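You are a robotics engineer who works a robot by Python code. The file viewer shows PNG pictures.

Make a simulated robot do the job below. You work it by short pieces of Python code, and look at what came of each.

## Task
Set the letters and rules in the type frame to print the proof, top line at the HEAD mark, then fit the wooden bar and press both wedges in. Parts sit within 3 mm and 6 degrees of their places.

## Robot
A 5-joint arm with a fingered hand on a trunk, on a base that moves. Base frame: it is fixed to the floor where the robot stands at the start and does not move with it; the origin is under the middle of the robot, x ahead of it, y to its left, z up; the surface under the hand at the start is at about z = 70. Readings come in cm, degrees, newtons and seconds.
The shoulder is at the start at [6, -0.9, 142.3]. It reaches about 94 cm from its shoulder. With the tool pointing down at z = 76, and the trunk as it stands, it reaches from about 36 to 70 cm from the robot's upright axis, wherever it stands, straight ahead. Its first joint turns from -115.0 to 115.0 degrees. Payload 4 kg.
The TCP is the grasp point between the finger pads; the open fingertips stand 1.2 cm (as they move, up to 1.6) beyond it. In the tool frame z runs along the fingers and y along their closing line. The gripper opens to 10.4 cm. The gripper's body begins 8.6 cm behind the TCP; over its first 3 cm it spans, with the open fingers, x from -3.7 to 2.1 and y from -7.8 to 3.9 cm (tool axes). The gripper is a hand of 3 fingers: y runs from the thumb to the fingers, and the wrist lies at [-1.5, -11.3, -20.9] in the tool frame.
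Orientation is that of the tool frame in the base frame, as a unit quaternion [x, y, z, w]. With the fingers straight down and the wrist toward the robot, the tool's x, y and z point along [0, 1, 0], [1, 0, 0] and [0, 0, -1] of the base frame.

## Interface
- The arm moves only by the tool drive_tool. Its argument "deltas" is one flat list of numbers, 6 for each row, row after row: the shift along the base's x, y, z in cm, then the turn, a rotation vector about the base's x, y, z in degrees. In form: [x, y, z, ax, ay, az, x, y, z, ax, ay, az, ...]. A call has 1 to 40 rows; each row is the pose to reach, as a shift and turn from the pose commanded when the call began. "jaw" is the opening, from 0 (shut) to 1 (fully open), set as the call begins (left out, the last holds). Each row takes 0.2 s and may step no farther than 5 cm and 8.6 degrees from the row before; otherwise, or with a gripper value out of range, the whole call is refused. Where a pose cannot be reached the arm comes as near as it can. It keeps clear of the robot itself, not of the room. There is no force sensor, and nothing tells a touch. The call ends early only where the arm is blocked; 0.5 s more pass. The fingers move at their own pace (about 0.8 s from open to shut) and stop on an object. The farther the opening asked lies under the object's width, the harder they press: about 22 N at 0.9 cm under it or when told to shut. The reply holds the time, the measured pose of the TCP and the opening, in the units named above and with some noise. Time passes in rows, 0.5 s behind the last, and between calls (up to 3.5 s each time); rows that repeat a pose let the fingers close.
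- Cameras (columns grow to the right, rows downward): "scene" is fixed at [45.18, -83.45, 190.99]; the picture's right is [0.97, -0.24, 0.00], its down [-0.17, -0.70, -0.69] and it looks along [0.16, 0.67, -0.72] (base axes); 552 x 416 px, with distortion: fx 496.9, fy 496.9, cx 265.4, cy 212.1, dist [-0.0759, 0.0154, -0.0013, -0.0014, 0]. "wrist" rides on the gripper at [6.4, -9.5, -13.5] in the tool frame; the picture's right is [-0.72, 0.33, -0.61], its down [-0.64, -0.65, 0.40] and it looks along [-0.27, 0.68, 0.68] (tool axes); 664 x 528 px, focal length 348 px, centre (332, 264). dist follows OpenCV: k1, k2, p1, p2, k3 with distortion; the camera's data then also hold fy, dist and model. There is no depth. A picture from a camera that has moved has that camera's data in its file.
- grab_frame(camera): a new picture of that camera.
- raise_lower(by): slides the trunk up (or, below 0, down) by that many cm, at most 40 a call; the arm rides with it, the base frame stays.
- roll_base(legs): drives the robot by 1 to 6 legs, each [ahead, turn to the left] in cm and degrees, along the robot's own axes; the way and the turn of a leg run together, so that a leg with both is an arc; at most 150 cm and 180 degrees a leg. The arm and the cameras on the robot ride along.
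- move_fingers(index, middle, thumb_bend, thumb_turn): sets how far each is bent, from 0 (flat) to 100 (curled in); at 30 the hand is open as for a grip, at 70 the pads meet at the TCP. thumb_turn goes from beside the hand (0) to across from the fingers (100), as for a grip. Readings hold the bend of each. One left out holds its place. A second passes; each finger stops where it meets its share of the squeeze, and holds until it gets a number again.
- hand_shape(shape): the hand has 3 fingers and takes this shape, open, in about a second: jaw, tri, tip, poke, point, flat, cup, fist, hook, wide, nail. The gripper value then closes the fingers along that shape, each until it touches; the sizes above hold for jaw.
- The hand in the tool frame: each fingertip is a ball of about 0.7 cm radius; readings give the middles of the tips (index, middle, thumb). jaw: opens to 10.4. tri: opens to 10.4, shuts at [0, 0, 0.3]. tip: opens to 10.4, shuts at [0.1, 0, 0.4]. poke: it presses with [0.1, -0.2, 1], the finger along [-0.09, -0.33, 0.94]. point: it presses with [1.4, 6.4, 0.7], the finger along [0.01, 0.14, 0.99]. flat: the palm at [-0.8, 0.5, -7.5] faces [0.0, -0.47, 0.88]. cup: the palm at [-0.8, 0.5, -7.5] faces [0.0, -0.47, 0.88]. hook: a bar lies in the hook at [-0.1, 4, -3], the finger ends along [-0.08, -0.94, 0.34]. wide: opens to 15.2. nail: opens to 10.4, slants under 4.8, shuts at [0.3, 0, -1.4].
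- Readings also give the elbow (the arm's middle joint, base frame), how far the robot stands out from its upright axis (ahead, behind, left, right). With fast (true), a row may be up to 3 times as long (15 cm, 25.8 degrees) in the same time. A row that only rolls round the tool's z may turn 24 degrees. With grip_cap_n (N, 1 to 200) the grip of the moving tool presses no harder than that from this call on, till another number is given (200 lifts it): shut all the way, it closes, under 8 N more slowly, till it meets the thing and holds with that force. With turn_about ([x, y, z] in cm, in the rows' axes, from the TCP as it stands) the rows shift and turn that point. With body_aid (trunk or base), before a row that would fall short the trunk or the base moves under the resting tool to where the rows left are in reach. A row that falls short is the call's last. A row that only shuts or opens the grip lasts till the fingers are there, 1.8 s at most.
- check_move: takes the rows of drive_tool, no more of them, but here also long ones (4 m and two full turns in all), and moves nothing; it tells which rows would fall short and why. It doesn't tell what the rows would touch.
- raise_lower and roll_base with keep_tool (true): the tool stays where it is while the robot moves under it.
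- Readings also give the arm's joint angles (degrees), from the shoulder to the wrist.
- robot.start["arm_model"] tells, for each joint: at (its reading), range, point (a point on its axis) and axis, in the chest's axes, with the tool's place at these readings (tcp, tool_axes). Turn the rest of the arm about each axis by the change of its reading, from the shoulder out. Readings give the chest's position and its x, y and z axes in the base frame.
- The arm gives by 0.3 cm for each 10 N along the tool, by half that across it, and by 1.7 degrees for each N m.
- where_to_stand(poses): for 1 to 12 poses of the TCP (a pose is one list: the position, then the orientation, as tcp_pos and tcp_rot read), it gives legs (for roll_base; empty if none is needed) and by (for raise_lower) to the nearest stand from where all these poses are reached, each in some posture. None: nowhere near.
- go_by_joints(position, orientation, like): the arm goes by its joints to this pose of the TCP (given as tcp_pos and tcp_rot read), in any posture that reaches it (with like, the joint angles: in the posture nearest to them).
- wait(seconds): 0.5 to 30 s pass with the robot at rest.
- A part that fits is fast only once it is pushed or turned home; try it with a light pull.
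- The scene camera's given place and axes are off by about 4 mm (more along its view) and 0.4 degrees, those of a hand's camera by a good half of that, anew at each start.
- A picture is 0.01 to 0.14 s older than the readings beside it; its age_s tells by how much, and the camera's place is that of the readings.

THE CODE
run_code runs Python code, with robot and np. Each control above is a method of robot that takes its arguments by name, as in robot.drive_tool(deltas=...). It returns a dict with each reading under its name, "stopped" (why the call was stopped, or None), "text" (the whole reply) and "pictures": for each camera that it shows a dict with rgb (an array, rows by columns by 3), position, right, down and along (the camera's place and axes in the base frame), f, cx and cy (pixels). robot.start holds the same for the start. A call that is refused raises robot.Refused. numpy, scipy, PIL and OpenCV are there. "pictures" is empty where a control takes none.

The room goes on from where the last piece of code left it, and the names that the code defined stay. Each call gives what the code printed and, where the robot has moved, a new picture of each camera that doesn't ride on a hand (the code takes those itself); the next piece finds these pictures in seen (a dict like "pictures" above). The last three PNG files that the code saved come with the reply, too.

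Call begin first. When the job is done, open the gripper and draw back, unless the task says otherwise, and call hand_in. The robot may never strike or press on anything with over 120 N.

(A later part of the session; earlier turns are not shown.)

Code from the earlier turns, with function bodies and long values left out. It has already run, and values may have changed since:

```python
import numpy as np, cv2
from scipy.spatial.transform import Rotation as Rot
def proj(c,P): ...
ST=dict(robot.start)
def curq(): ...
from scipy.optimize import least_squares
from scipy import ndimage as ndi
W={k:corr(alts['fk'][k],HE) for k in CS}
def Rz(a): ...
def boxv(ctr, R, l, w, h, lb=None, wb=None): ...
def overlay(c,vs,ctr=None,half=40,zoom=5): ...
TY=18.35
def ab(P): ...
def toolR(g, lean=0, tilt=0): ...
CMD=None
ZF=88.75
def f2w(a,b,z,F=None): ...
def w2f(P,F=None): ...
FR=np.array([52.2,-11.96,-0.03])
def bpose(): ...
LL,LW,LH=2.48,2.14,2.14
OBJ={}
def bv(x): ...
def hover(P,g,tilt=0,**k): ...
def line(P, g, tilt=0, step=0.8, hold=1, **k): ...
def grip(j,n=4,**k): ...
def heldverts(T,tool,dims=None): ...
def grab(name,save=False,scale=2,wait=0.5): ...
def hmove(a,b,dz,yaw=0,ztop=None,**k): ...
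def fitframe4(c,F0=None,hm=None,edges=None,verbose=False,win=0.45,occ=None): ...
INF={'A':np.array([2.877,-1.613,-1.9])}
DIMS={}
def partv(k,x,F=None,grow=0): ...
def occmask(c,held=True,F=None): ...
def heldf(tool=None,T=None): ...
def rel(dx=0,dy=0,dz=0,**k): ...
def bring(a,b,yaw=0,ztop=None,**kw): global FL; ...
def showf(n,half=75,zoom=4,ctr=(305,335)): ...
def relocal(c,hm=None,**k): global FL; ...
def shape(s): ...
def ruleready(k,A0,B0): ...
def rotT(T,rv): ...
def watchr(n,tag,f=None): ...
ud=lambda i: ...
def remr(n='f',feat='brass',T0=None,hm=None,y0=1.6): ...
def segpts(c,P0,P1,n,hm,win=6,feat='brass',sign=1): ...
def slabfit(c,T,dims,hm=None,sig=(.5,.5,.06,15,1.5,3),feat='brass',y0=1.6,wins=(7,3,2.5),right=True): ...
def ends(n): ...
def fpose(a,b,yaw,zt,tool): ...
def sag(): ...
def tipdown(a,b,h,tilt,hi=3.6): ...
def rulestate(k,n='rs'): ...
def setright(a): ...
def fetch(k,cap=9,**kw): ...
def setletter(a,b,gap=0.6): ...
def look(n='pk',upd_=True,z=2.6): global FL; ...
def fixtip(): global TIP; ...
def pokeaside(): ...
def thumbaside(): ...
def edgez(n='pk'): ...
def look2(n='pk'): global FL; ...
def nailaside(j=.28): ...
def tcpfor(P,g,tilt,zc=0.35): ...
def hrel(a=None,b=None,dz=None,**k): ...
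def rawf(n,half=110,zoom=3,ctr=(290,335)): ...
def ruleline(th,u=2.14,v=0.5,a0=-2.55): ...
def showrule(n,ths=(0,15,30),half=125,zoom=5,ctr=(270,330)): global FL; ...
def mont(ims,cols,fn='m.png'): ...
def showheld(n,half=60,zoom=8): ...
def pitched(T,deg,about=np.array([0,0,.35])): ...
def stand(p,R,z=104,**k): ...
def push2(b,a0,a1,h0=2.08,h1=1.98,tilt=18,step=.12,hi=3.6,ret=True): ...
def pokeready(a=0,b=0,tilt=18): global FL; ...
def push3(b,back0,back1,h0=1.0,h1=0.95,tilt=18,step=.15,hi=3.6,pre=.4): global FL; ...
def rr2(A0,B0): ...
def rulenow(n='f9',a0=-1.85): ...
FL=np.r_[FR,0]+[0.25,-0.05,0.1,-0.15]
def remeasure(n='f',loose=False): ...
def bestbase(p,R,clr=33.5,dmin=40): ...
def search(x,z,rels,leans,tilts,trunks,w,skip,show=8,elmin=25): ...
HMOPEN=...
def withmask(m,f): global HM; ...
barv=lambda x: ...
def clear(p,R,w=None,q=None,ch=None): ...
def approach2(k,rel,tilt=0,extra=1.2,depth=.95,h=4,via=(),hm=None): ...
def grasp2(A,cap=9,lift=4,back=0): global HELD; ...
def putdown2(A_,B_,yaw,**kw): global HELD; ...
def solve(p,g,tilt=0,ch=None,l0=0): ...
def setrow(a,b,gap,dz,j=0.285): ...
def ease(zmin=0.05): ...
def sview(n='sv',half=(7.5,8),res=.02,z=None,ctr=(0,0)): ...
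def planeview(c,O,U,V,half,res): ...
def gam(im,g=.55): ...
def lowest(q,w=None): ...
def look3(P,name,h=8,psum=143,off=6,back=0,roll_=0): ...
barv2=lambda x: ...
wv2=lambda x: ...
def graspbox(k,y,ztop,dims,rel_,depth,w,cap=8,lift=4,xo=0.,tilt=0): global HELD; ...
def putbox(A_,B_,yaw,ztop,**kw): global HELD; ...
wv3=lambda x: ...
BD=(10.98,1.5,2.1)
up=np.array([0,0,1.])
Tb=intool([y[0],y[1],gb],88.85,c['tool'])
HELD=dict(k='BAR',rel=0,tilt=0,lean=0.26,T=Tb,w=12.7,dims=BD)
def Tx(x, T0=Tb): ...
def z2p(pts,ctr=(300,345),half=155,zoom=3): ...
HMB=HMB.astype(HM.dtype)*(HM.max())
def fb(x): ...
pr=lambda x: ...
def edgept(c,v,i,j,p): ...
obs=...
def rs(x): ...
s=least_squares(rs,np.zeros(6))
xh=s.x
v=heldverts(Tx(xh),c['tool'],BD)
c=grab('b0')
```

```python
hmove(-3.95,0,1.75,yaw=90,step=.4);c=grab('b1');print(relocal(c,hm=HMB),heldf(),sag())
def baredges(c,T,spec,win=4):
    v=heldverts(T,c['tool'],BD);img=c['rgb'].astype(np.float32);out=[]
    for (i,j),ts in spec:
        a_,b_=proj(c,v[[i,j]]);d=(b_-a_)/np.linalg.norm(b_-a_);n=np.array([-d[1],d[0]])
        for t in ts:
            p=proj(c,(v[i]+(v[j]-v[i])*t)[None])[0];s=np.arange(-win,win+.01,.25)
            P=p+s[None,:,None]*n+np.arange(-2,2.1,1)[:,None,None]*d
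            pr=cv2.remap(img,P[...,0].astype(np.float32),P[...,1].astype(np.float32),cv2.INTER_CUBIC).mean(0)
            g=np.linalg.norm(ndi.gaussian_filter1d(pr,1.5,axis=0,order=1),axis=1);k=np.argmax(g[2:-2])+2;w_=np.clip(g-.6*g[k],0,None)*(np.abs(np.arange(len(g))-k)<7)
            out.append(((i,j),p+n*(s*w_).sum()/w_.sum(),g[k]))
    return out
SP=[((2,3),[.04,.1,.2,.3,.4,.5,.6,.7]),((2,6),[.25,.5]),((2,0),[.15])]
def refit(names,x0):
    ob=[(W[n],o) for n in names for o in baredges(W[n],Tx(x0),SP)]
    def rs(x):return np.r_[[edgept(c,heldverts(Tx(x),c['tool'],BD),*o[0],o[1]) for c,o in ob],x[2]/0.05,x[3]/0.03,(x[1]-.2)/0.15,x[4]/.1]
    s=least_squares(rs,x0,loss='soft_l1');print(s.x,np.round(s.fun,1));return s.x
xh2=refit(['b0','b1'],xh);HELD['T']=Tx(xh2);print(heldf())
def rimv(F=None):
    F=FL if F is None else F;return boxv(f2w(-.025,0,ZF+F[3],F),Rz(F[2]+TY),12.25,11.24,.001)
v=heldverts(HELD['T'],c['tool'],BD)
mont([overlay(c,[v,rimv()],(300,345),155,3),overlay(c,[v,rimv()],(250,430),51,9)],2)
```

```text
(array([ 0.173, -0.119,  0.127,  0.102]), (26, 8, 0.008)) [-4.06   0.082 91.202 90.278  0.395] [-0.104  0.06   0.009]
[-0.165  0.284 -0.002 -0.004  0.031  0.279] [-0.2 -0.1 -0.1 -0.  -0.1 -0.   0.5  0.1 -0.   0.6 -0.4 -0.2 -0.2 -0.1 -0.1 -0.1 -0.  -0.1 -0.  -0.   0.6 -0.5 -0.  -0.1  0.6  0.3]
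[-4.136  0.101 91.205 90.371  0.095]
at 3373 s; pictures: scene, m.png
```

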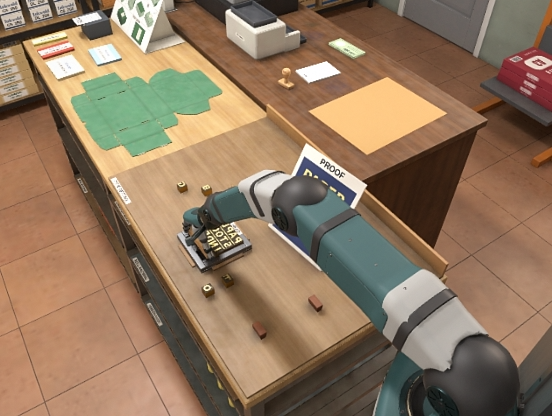

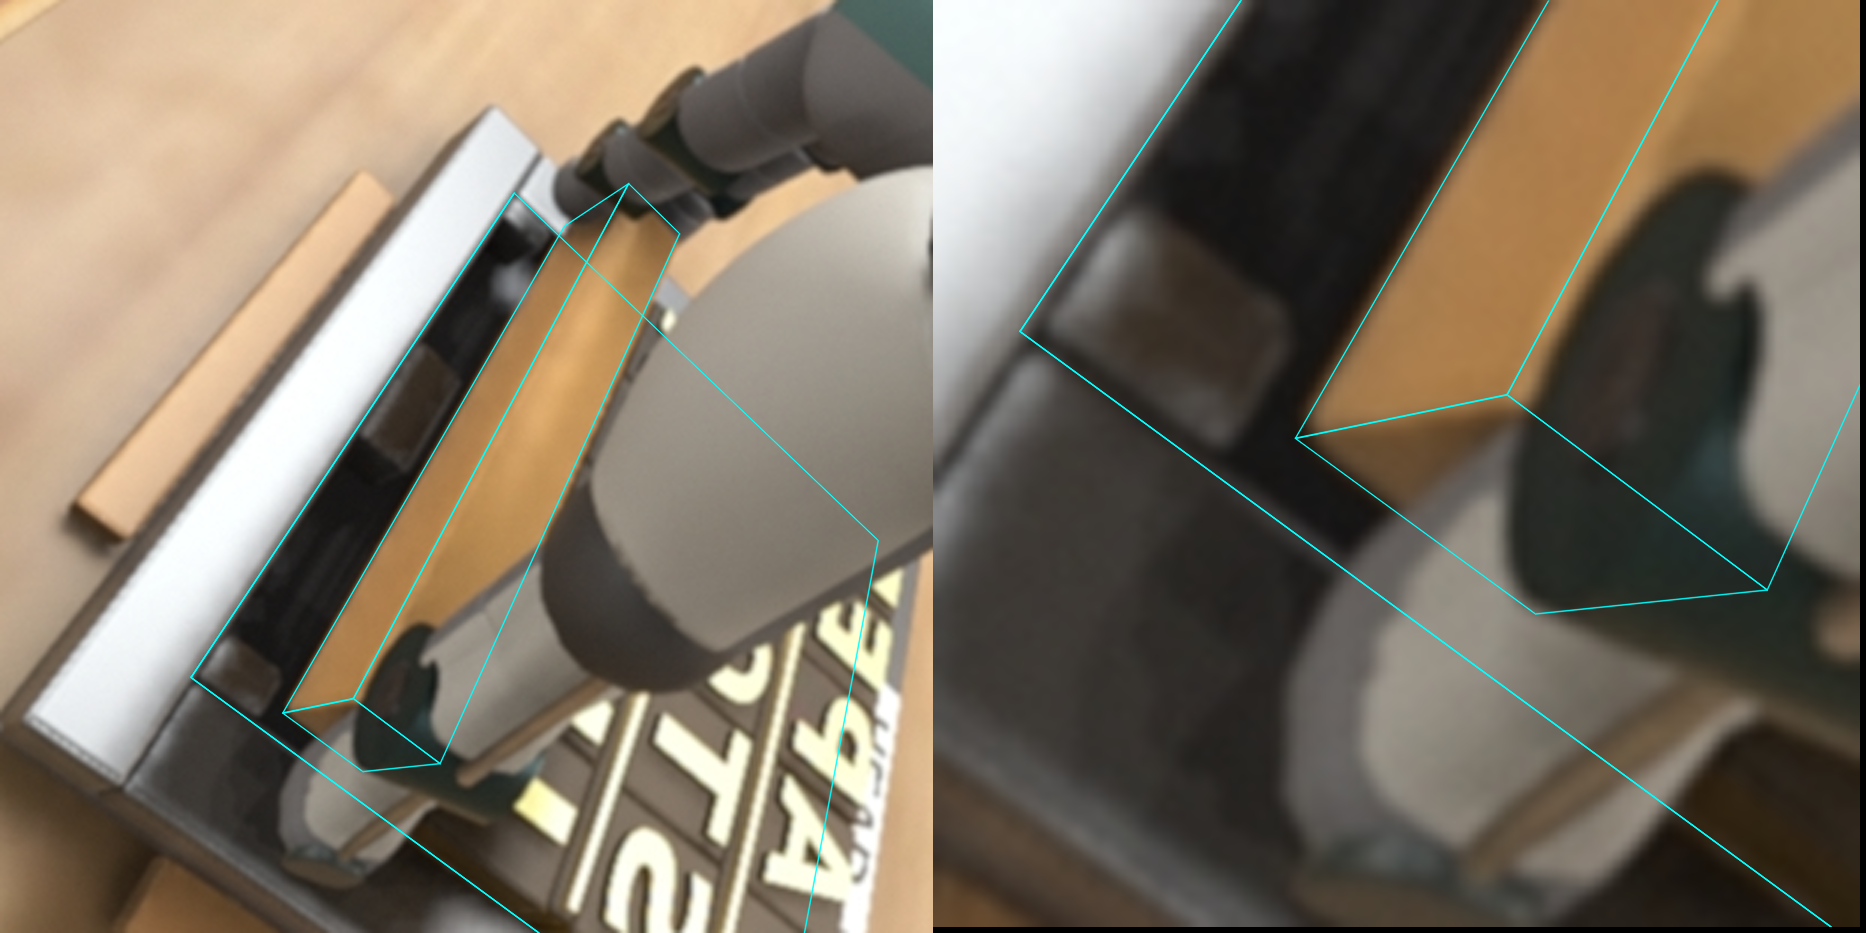

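```python
hrel(a=-3.95,b=-.01,dz=1.36,step=.15);c=grab('b2');print(relocal(c,hm=HMB),heldf(),sag())
v=heldverts(HELD['T'],c['tool'],BD)
mont([overlay(c,[v,rimv()],(300,345),155,3),overlay(c,[v,rimv()],(250,430),51,9)],2)
```

```text
frame reading rejected [ 0.215 -0.041  0.198  0.032] (26, 7, 0.01)
(array([ 0.173, -0.119,  0.127,  0.102]), None) [-3.951 -0.01  90.981 90.371  0.193] [-0.146 -0.027  0.054]
at 3374 s; pictures: scene, m.png
```

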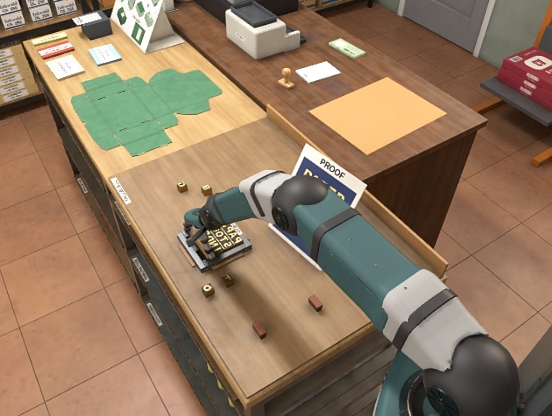

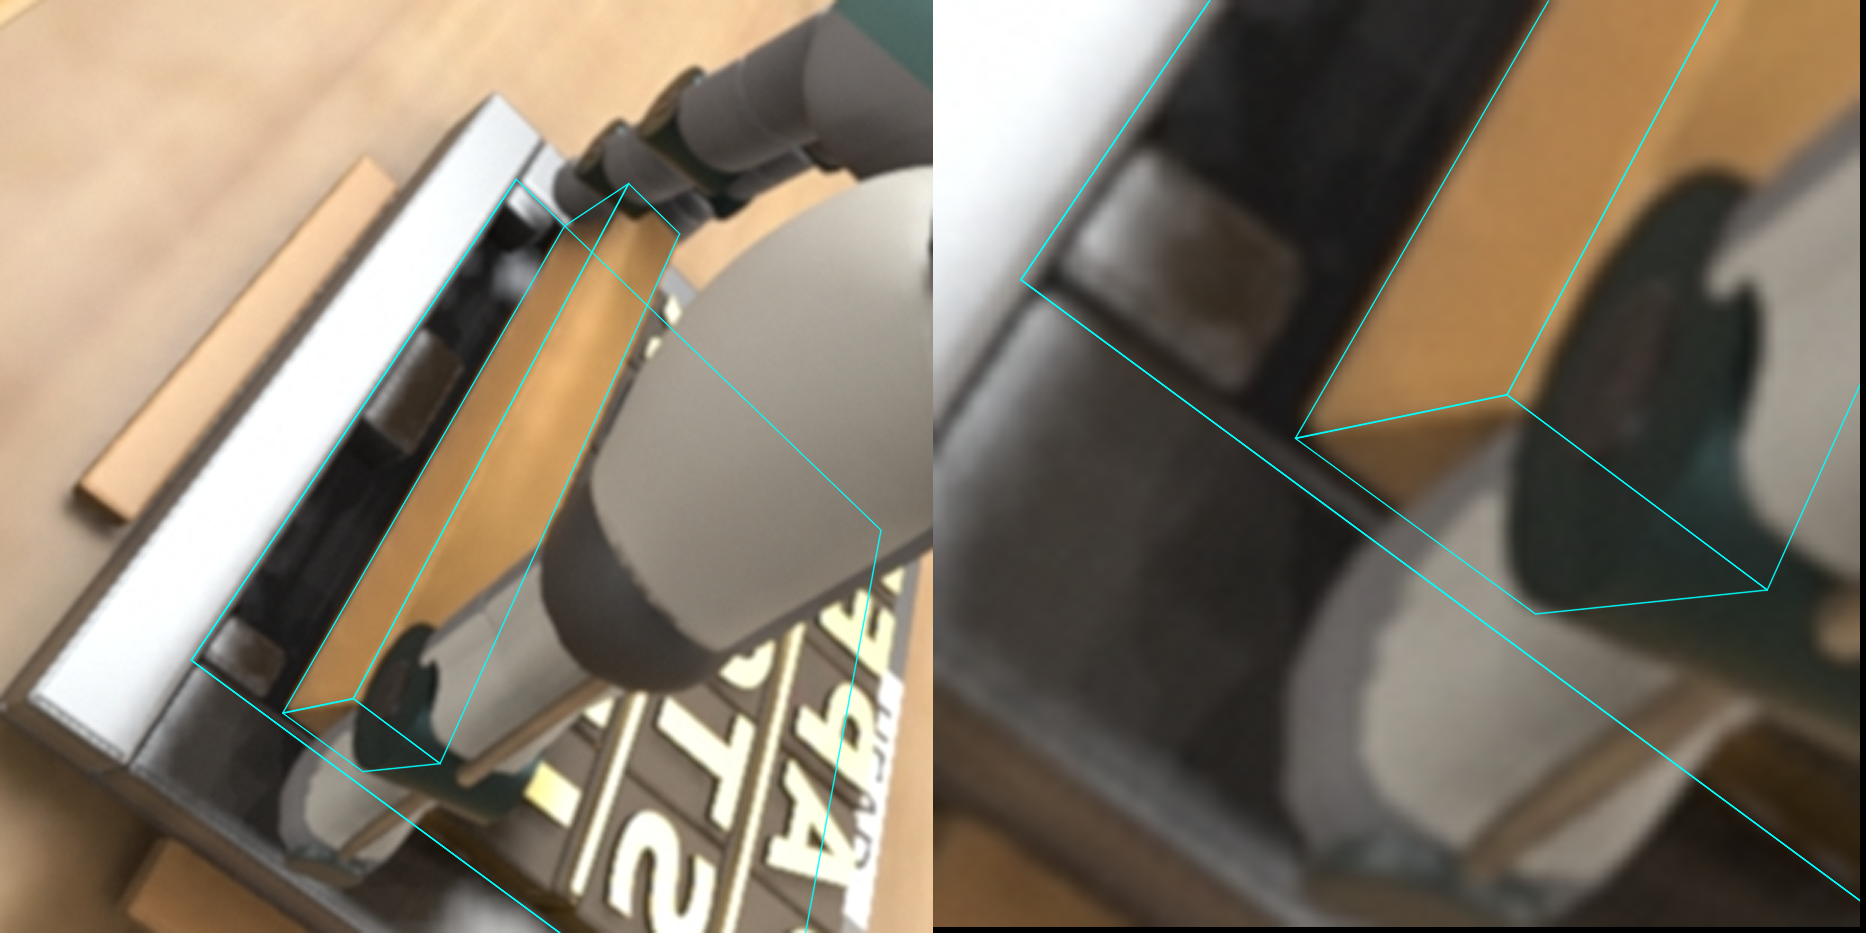

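```python
def reloc2(c,hm):
    global FL
    F,info=fitframe4(c,hm=hm,occ=occmask(c,F=np.r_[FR,0]));d=F-np.r_[FR,0]
    if info and info[0]>=4 and info[1]>=3 and np.abs(d[[0,1,3]]).max()<0.5 and abs(d[2])<1.2:FL=F
    else:print('rejected')
    return np.round(d,2),info
print(reloc2(c,HMB),heldf())
hrel(b=-.02,dz=1.3,step=.1);c=grab('b3');print(reloc2(c,HMB),heldf(),sag())
ims=[overlay(c,[heldverts(HELD['T'],c['tool'],BD),rimv()],(250,430),51,6)]
hrel(dz=1.05,step=.08);c=grab('b4');print(reloc2(c,HMB),heldf(),sag(),ST['fingertips']);refit(['b4'],xh2)
ims+=[overlay(c,[heldverts(HELD['T'],c['tool'],BD),rimv()],(250,430),51,6),overlay(c,[heldverts(HELD['T'],c['tool'],BD),rimv()],(345,270),51,6)]
mont(ims,3)
```

```text
(array([ 0.21, -0.04,  0.2 ,  0.03]), (26, 7, 0.01)) [-3.993 -0.084 91.051 90.3    0.193]
(array([0.13, 0.  , 0.24, 0.1 ]), (26, 7, 0.008)) [-3.908 -0.058 90.851 90.255  0.195] [-0.013 -0.1   -0.074]
(array([0.05, 0.04, 0.25, 0.07]), (26, 7, 0.005)) [-3.83  -0.097 90.698 90.253  0.195] [-0.013 -0.099  0.02 ] [[0.57, 5.61, 0.43], [-1.08, 6.32, 0.28], [-0.02, -5.96, 0.07]]
[-0.152  0.264 -0.002  0.     0.     0.288] [ 0.1  0.1 -0.  -0.   0.   0.  -0.  -0.1 -0.4  0.2  0.1 -0.   0.   0.4  0. ]
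at 3377 s; pictures: scene, m.png
```

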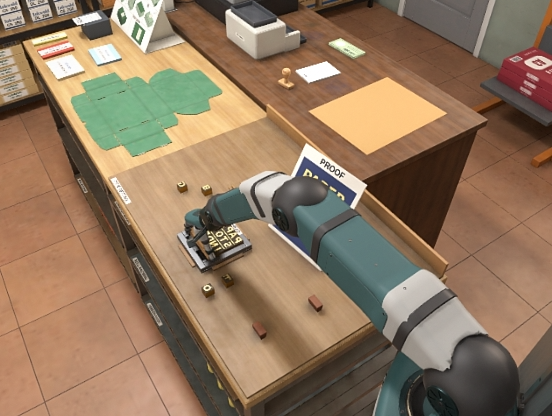

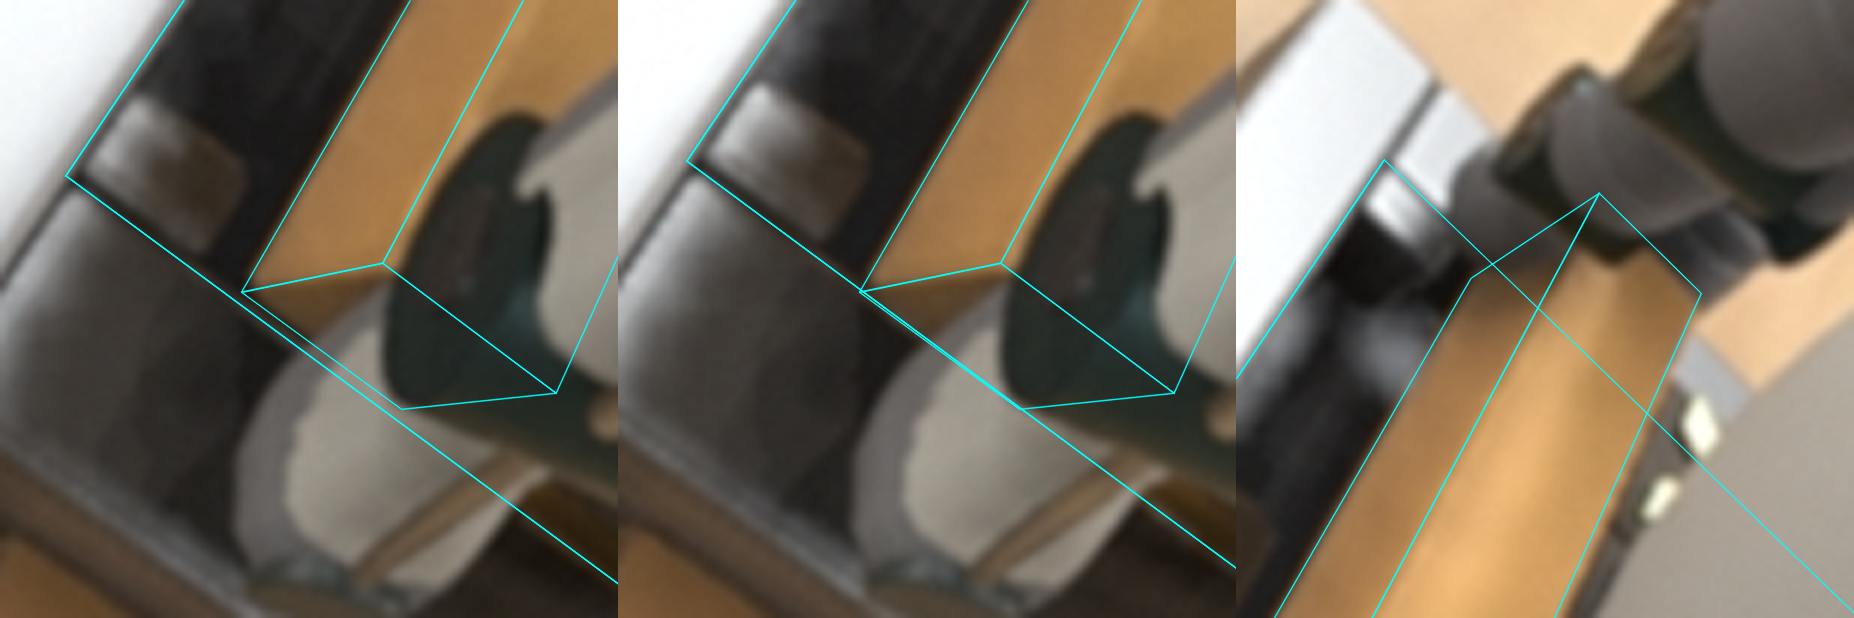

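```python
hrel(b=-.03,dz=.85,step=.08);c=grab('b5');print(reloc2(c,HMB),heldf(),sag(),ST['fingertips'])
ims=[overlay(c,[heldverts(HELD['T'],c['tool'],BD),rimv()],(250,430),51,6)]
hrel(dz=.68,step=.06);c=grab('b6');print(reloc2(c,HMB),heldf(),sag(),ST['fingertips'])
ims+=[overlay(c,[heldverts(HELD['T'],c['tool'],BD),rimv()],(250,430),51,6),overlay(c,[heldverts(HELD['T'],c['tool'],BD),rimv()],(345,270),51,6)]
def tipsf():
    p,R=CMD;return np.array([np.r_[w2f(p+R@np.array(t),FL)-[0,0,FL[3]]] for t in ST['fingertips']])
print(tipsf())
mont(ims,3)
```

```text
(array([0.08, 0.08, 0.26, 0.01]), (26, 6, 0.007)) [-3.858 -0.073 90.534 90.234  0.196] [-0.012 -0.185 -0.009] [[0.57, 5.61, 0.43], [-1.08, 6.32, 0.28], [-0.02, -5.96, 0.07]]
(array([0.09, 0.04, 0.21, 0.04]), (26, 6, 0.012)) [-3.869 -0.031 90.265 90.288  0.196] [-0.015 -0.131  0.007] [[0.57, 5.61, 0.43], [-1.08, 6.32, 0.28], [-0.02, -5.96, 0.07]]
[[-5.133  5.235 89.408]
 [-3.524  6.033 89.564]
 [-3.924 -6.287 89.77 ]]
at 3380 s; pictures: scene, m.png
```

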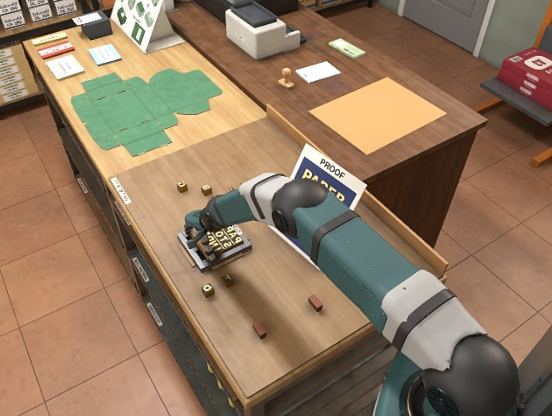

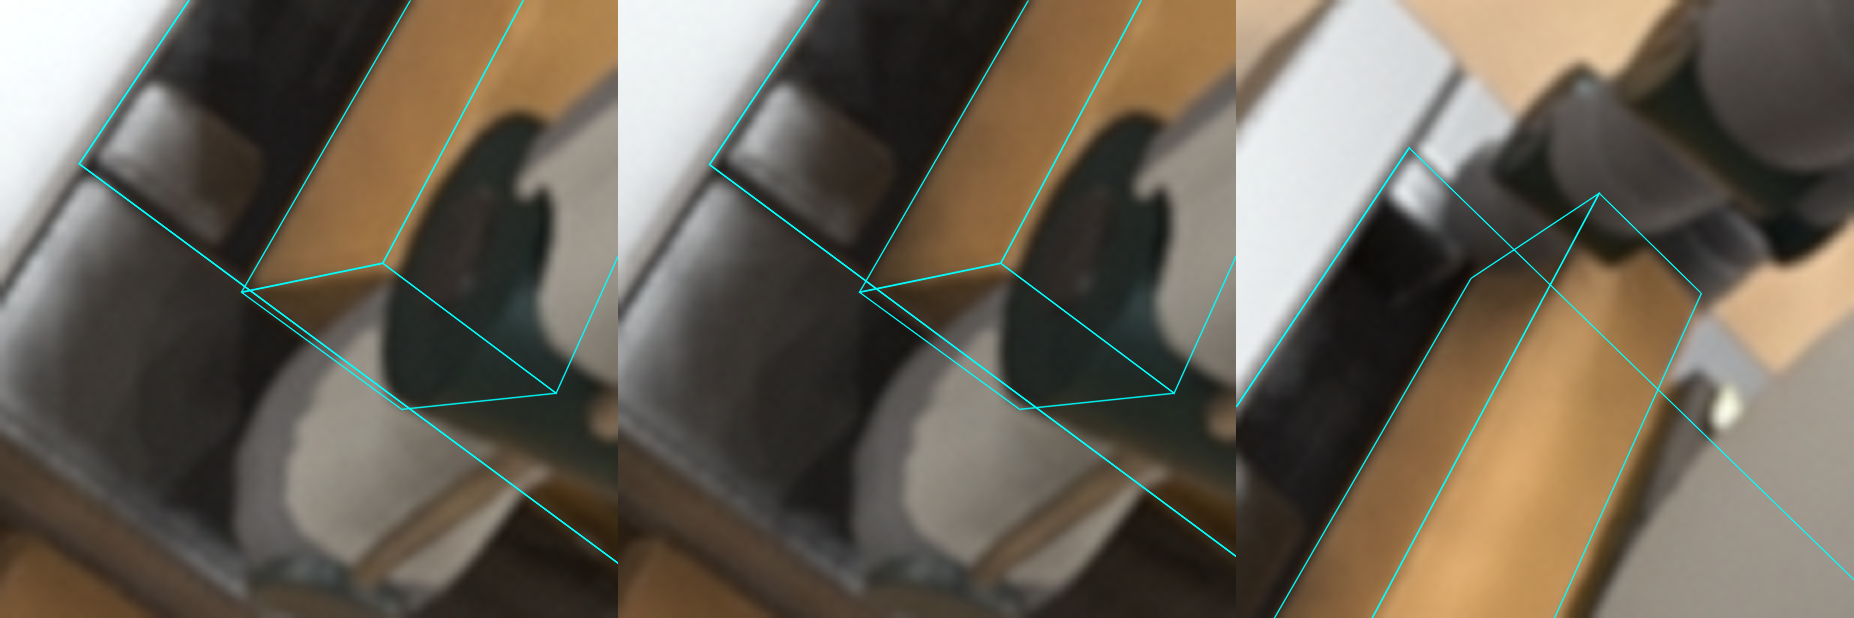

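```python
x=heldf();r=grip(.82,n=6);print(r['fingertips']);c=grab('rel')
DIMS['BAR']=(1.5,10.98,2.1,89.58);INF['BAR']=np.array([x[0],0,x[3]-90]);OBJ.pop('BAR',None);HELD=None
ims=[overlay(c,[partv('BAR',INF['BAR']),rimv()],(300,345),155,3)]
rel(dz=2,step=.4);rel(dz=3,step=1.);c=grab('b7');print(reloc2(c,HMOPEN))
ims.append(overlay(c,[partv('BAR',INF['BAR']),rimv()],(300,345),155,3));mont(ims,2)
```

```text
[[0.59, 6.86, -0.26], [-1.06, 6.95, -0.16], [0.0, -7.06, -0.35]]
(array([0.09, 0.14, 0.21, 0.12]), (32, 17, 0.009))
at 3390 s; pictures: scene, m.png
```

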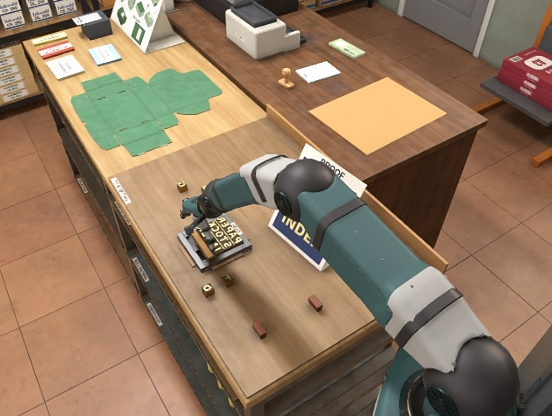

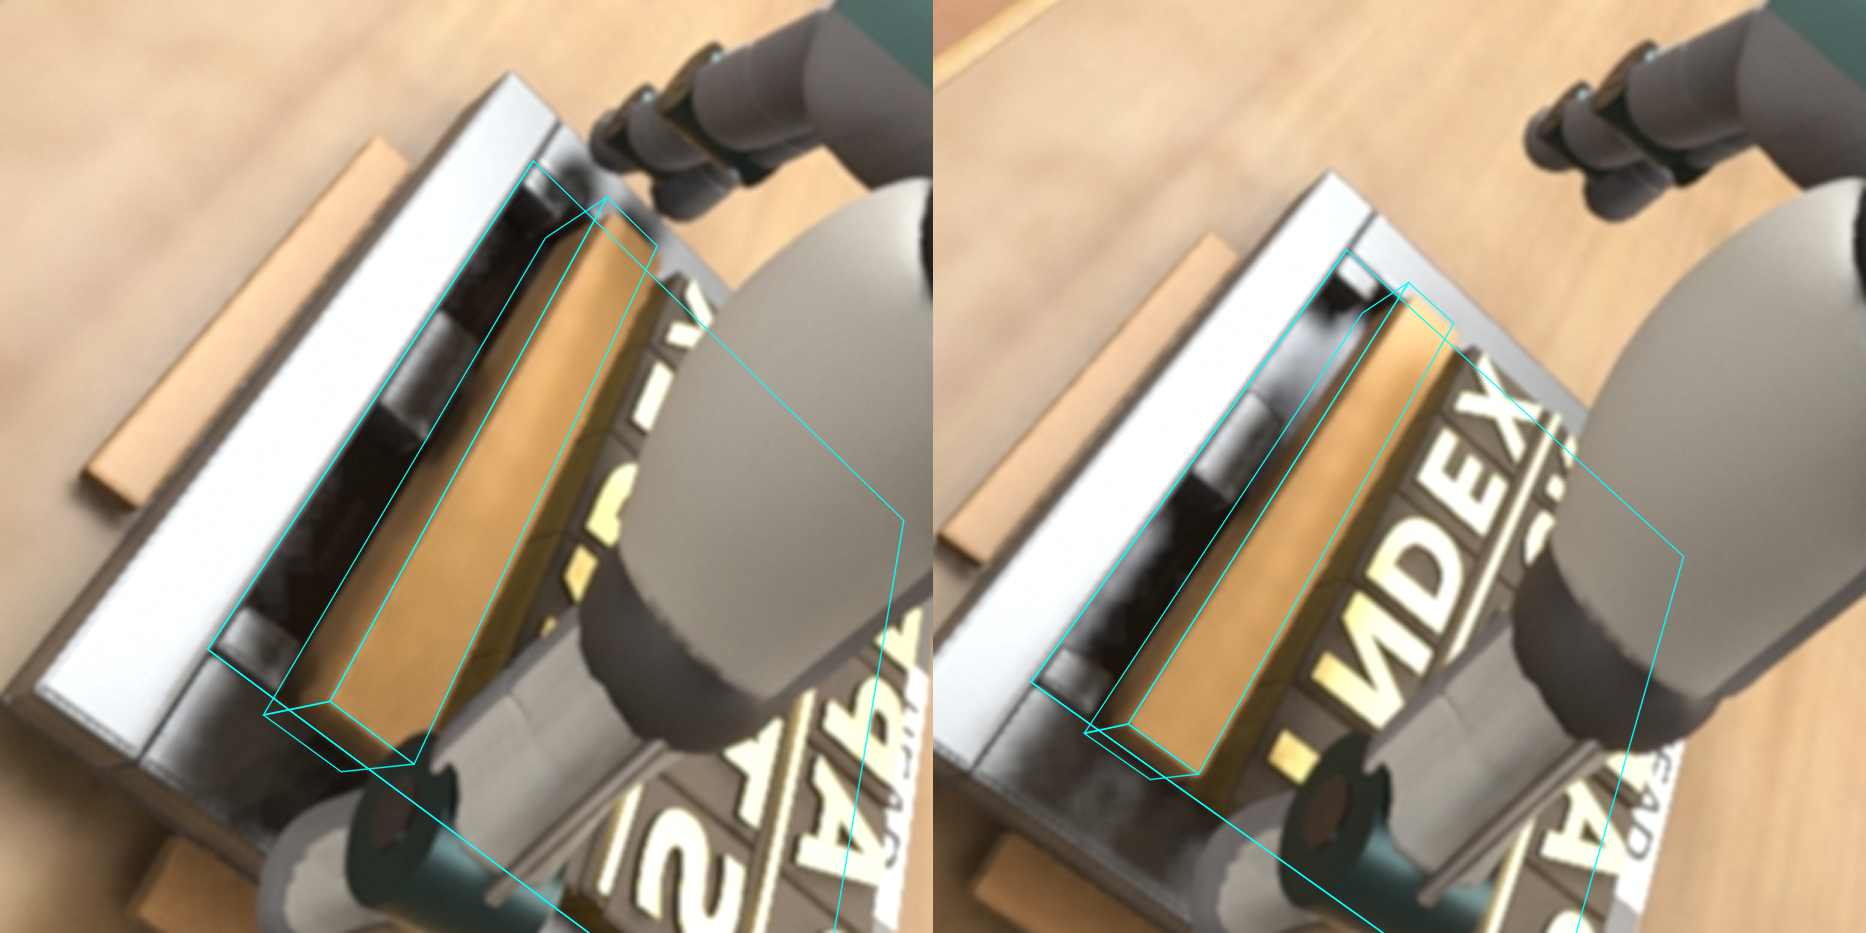

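```python
rel(dz=3,step=1.5);grip(1,n=4)
Pq=ab(f2w(-3,0,0,FR))[:2];FLS={};ims=[]
for n,kw in (('v0',dict(h=11,psum=168,off=6.4,back=2)),('v1',dict(h=10,psum=160,off=3,back=3)),('v2',dict(h=9,psum=150,off=1.5,back=1))):
    try:
        c=look3(Pq,n,**kw);print(reloc2(c,HMOPEN));FLS[n]=FL.copy()
        ims.append(sview(n,half=(7.5,8),res=.025,z=89.58))
    except AssertionError as ex:print(n,ex)
mont(ims,3)
```

```text
v0 (array([43.282, 92.253, 12.333, 63.414,  0.   ]), np.float64(0.5678850363370745))
v1 [ 46.282 -19.778 112.435] 6.5
(array([ 0.02, -0.  , -0.08, -0.18]), (26, 22, 0.015))
v2 [ 44.824 -20.646 110.321] 6.7
(array([ 0.11,  0.03,  0.11, -0.1 ]), (29, 25, 0.016))
at 3396 s; pictures: scene, m.png
```

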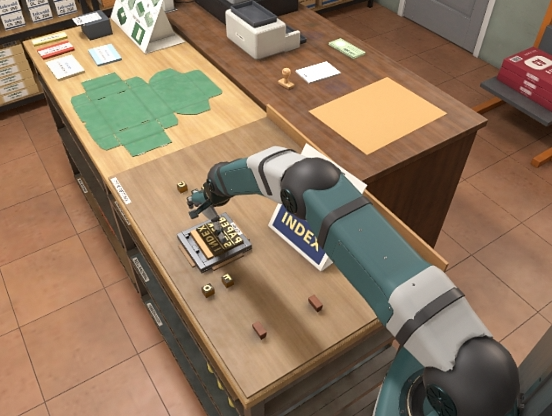

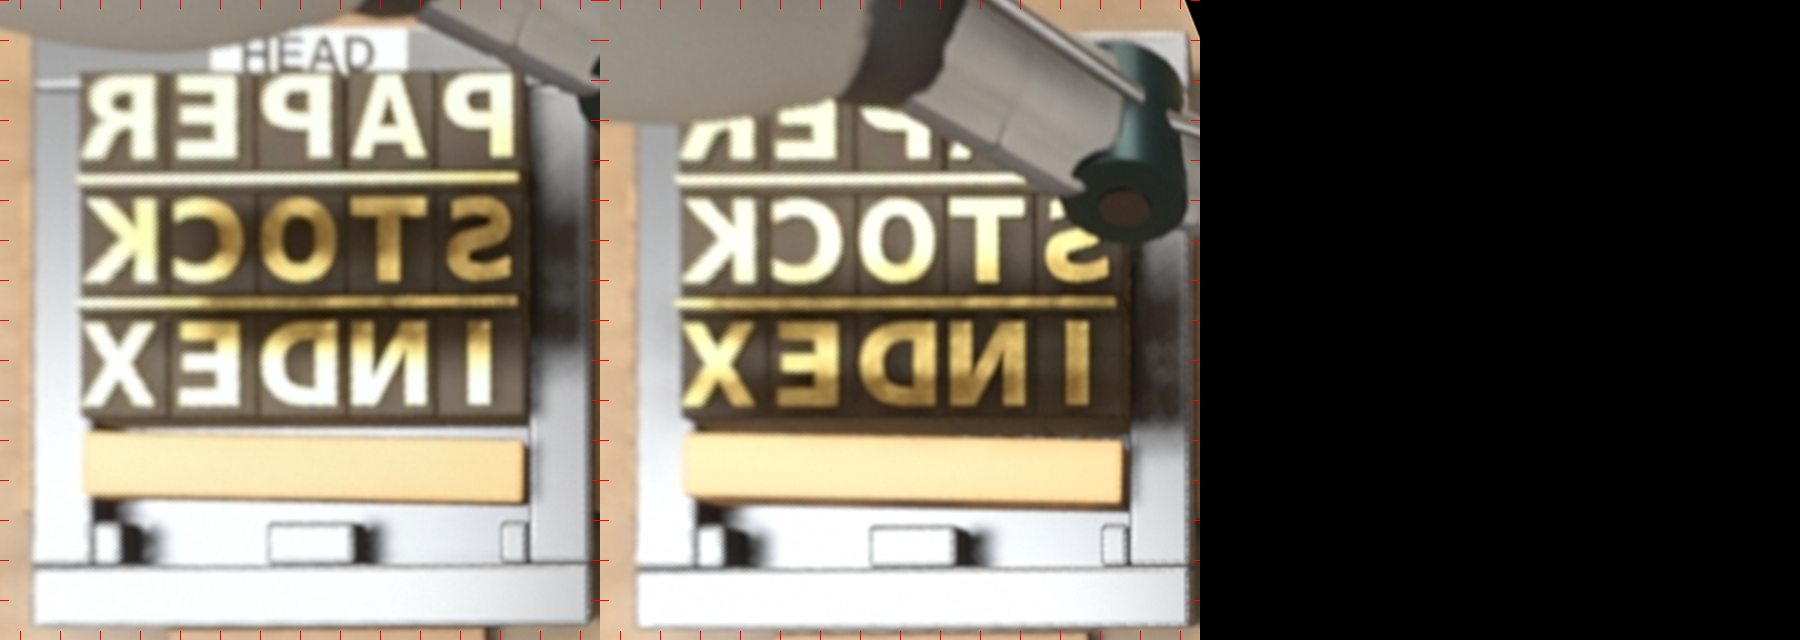

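```python
reloc2(W['b7'],HMOPEN);FLS['b7']=FL.copy();reloc2(W['rel'],HMB|HMOPEN);FLS['rel']=FL.copy()
def barf(x,F):
    # x: a,b,z,yaw/10,pitch/10,length,width
    R=Rz(90+x[3]*10+F[2]+TY)@Rot.from_euler('y',x[4]*10,degrees=True).as_matrix()
    return boxv(f2w(x[0],x[1],x[2]+F[3],F),R,x[5],x[6],2.1)
def edgeobs(c,v,spec,win=3.5,hm=None):
    img=c['rgb'].astype(np.float32);out=[]
    for (i,j),ts in spec:
        a_,b_=proj(c,v[[i,j]]);d=(b_-a_)/np.linalg.norm(b_-a_);n=np.array([-d[1],d[0]])
        for t in ts:
            p=proj(c,(v[i]+(v[j]-v[i])*t)[None])[0];s=np.arange(-win,win+.01,.25)
            if hm is not None and hm[int(p[1])-3:int(p[1])+4,int(p[0])-3:int(p[0])+4].any():continue
            P=p+s[None,:,None]*n+np.arange(-2,2.1,1)[:,None,None]*d
            pr=cv2.remap(img,P[...,0].astype(np.float32),P[...,1].astype(np.float32),cv2.INTER_CUBIC).mean(0)
            g=np.linalg.norm(ndi.gaussian_filter1d(pr,1.5,axis=0,order=1),axis=1);k=np.argmax(g[2:-2])+2;w_=np.clip(g-.6*g[k],0,None)*(np.abs(np.arange(len(g))-k)<7)
            out.append(((i,j),p+n*(s*w_).sum()/w_.sum(),g[k]))
    return out
TOP=[((4,5),np.linspace(.06,.94,9)),((6,7),np.linspace(.06,.94,9)),((4,6),[.3,.5,.7]),((5,7),[.3,.5,.7])]
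x=np.array([-3.7,-.05,89.58,-.1,0,10.95,1.55]);ns=['v1','v2','b7','rel']
for it in range(3):
    ob=[(n,o) for n in ns for o in edgeobs(W[n],barf(x,FLS[n]),TOP,hm=HMOPEN,win=3.5 if it==0 else 2.5)]
    s=least_squares(lambda y:[edgept(W[n],barf(y,FLS[n]),*o[0],o[1]) for n,o in ob],x,loss='soft_l1',f_scale=.4);x=s.x;print(x,np.median(np.abs(s.fun)))
xbar=x
mont([overlay(W[n],[barf(x,FLS[n])],None,150,3) for n in ns],2)
```

```text
[-3.697 -0.025 89.55  -0.128  0.101 11.064  1.606] 0.29815943534156497
[-3.693 -0.02  89.54  -0.132  0.106 11.073  1.603] 0.2969412069564228
[-3.693 -0.02  89.54  -0.131  0.106 11.072  1.603] 0.3012756841157152
at 3396 s; pictures: m.png
```

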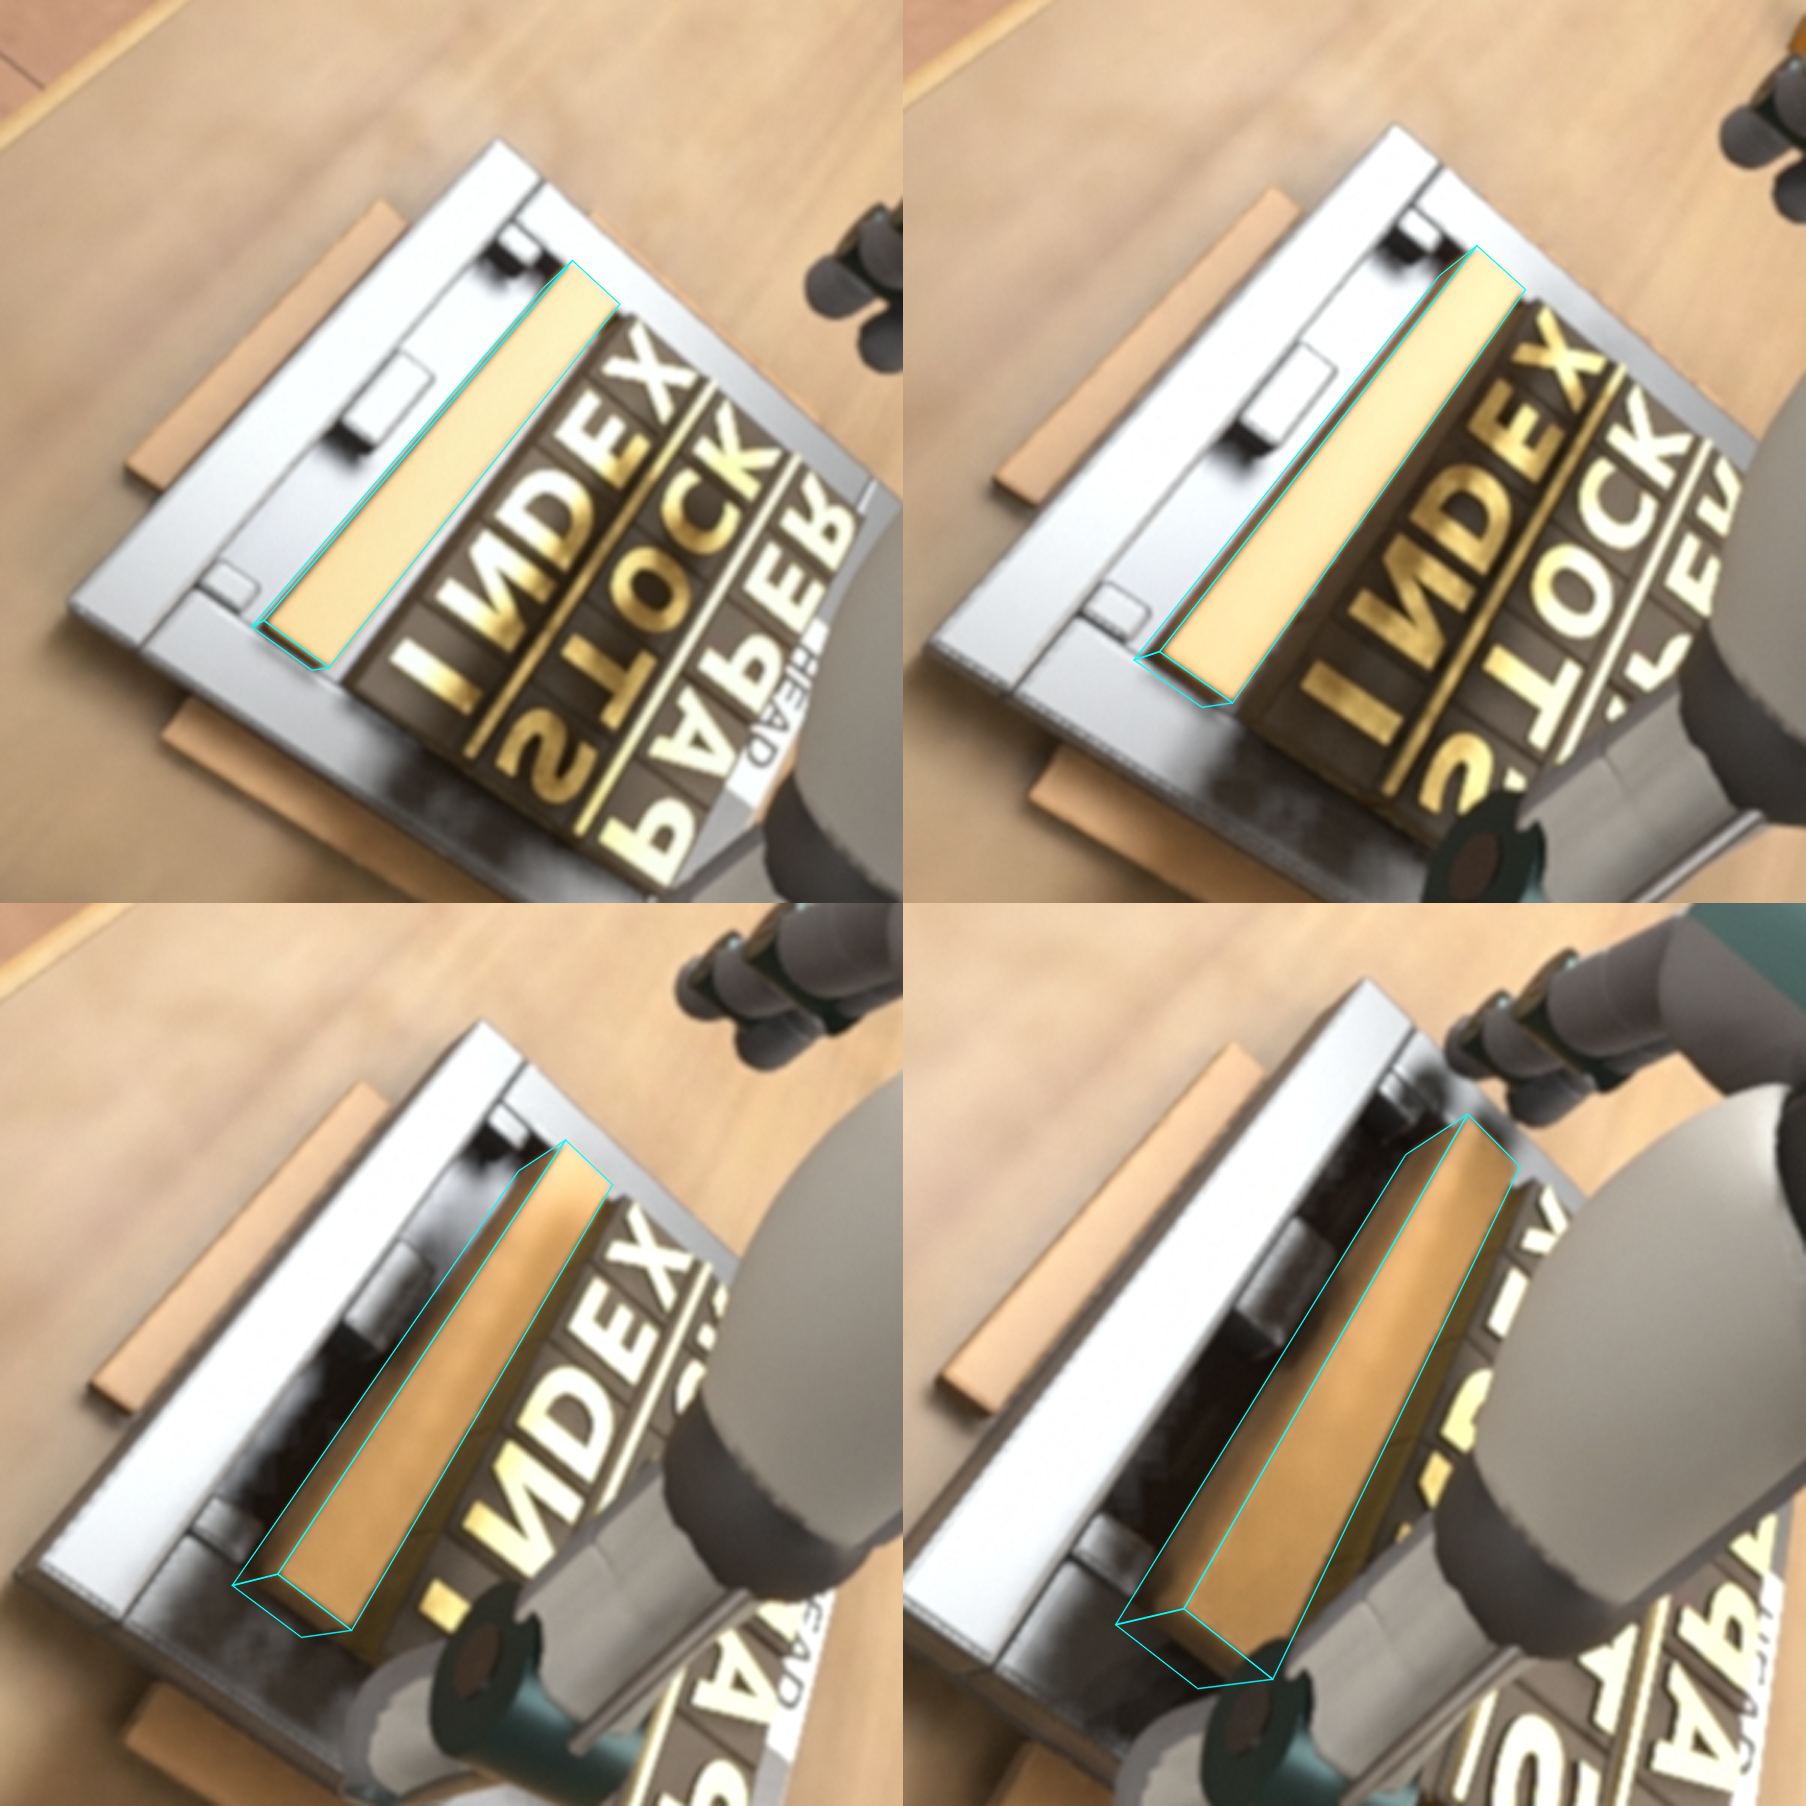

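```python
INF['BAR']=np.array([-3.69,-.02,-1.3]);DIMS['BAR']=(1.56,11.,2.1,89.56)
c=look3(Pq,'v3',h=10,psum=160,off=7,back=3);print(reloc2(c,HMOPEN));FLS['v3']=FL.copy();ims=[sview('v3',half=(7.5,8),res=.0175)]
TL=1.2
def endpose(a,b,zc,xo=-.25,dg=0):
    # TCP for the wide grip on something centred at (a,b); zc height of the ball centres
    g=90+FL[2]+dg;R=toolR(g,0,TL);p=f2w(a,b,zc+FL[3],FL)-R@np.array([xo,0,.16]);return ab(p),g
FL=np.r_[FR,0.];P,g=endpose(1.85,-.08,89.55)
hover(P+up*7,g,TL,jaw=.84);l=line(P+up*2.5,g,TL,step=.6);c=grab('e0');print(l,reloc2(c,HMOPEN|HMB),sag())
P,g=endpose(1.85,-.08,89.55);line(P+up*.8,g,TL,step=.3);c=grab('e1');print(reloc2(c,HMOPEN|HMB),sag());print(tipsf())
ims.append(overlay(c,[rimv()],(300,345),155,3));mont(ims,2)
```

```text
v3 [ 50.008 -19.204 112.435] 6.5
(array([ 0.08, -0.04, -0.16, -0.15]), (35, 35, 0.016))
-1.1712192698522796 (array([ 0.08, -0.03,  0.04,  0.04]), (27, 25, 0.007)) [0.025 0.05  0.012]
(array([ 0.24, -0.01,  0.33,  0.09]), (28, 13, 0.012)) [-0.06   0.029  0.019]
[[ 0.87   6.883 90.984]
 [ 2.57   6.835 90.99 ]
 [ 1.402 -7.27  90.831]]
at 3404 s; pictures: scene, m.png
```

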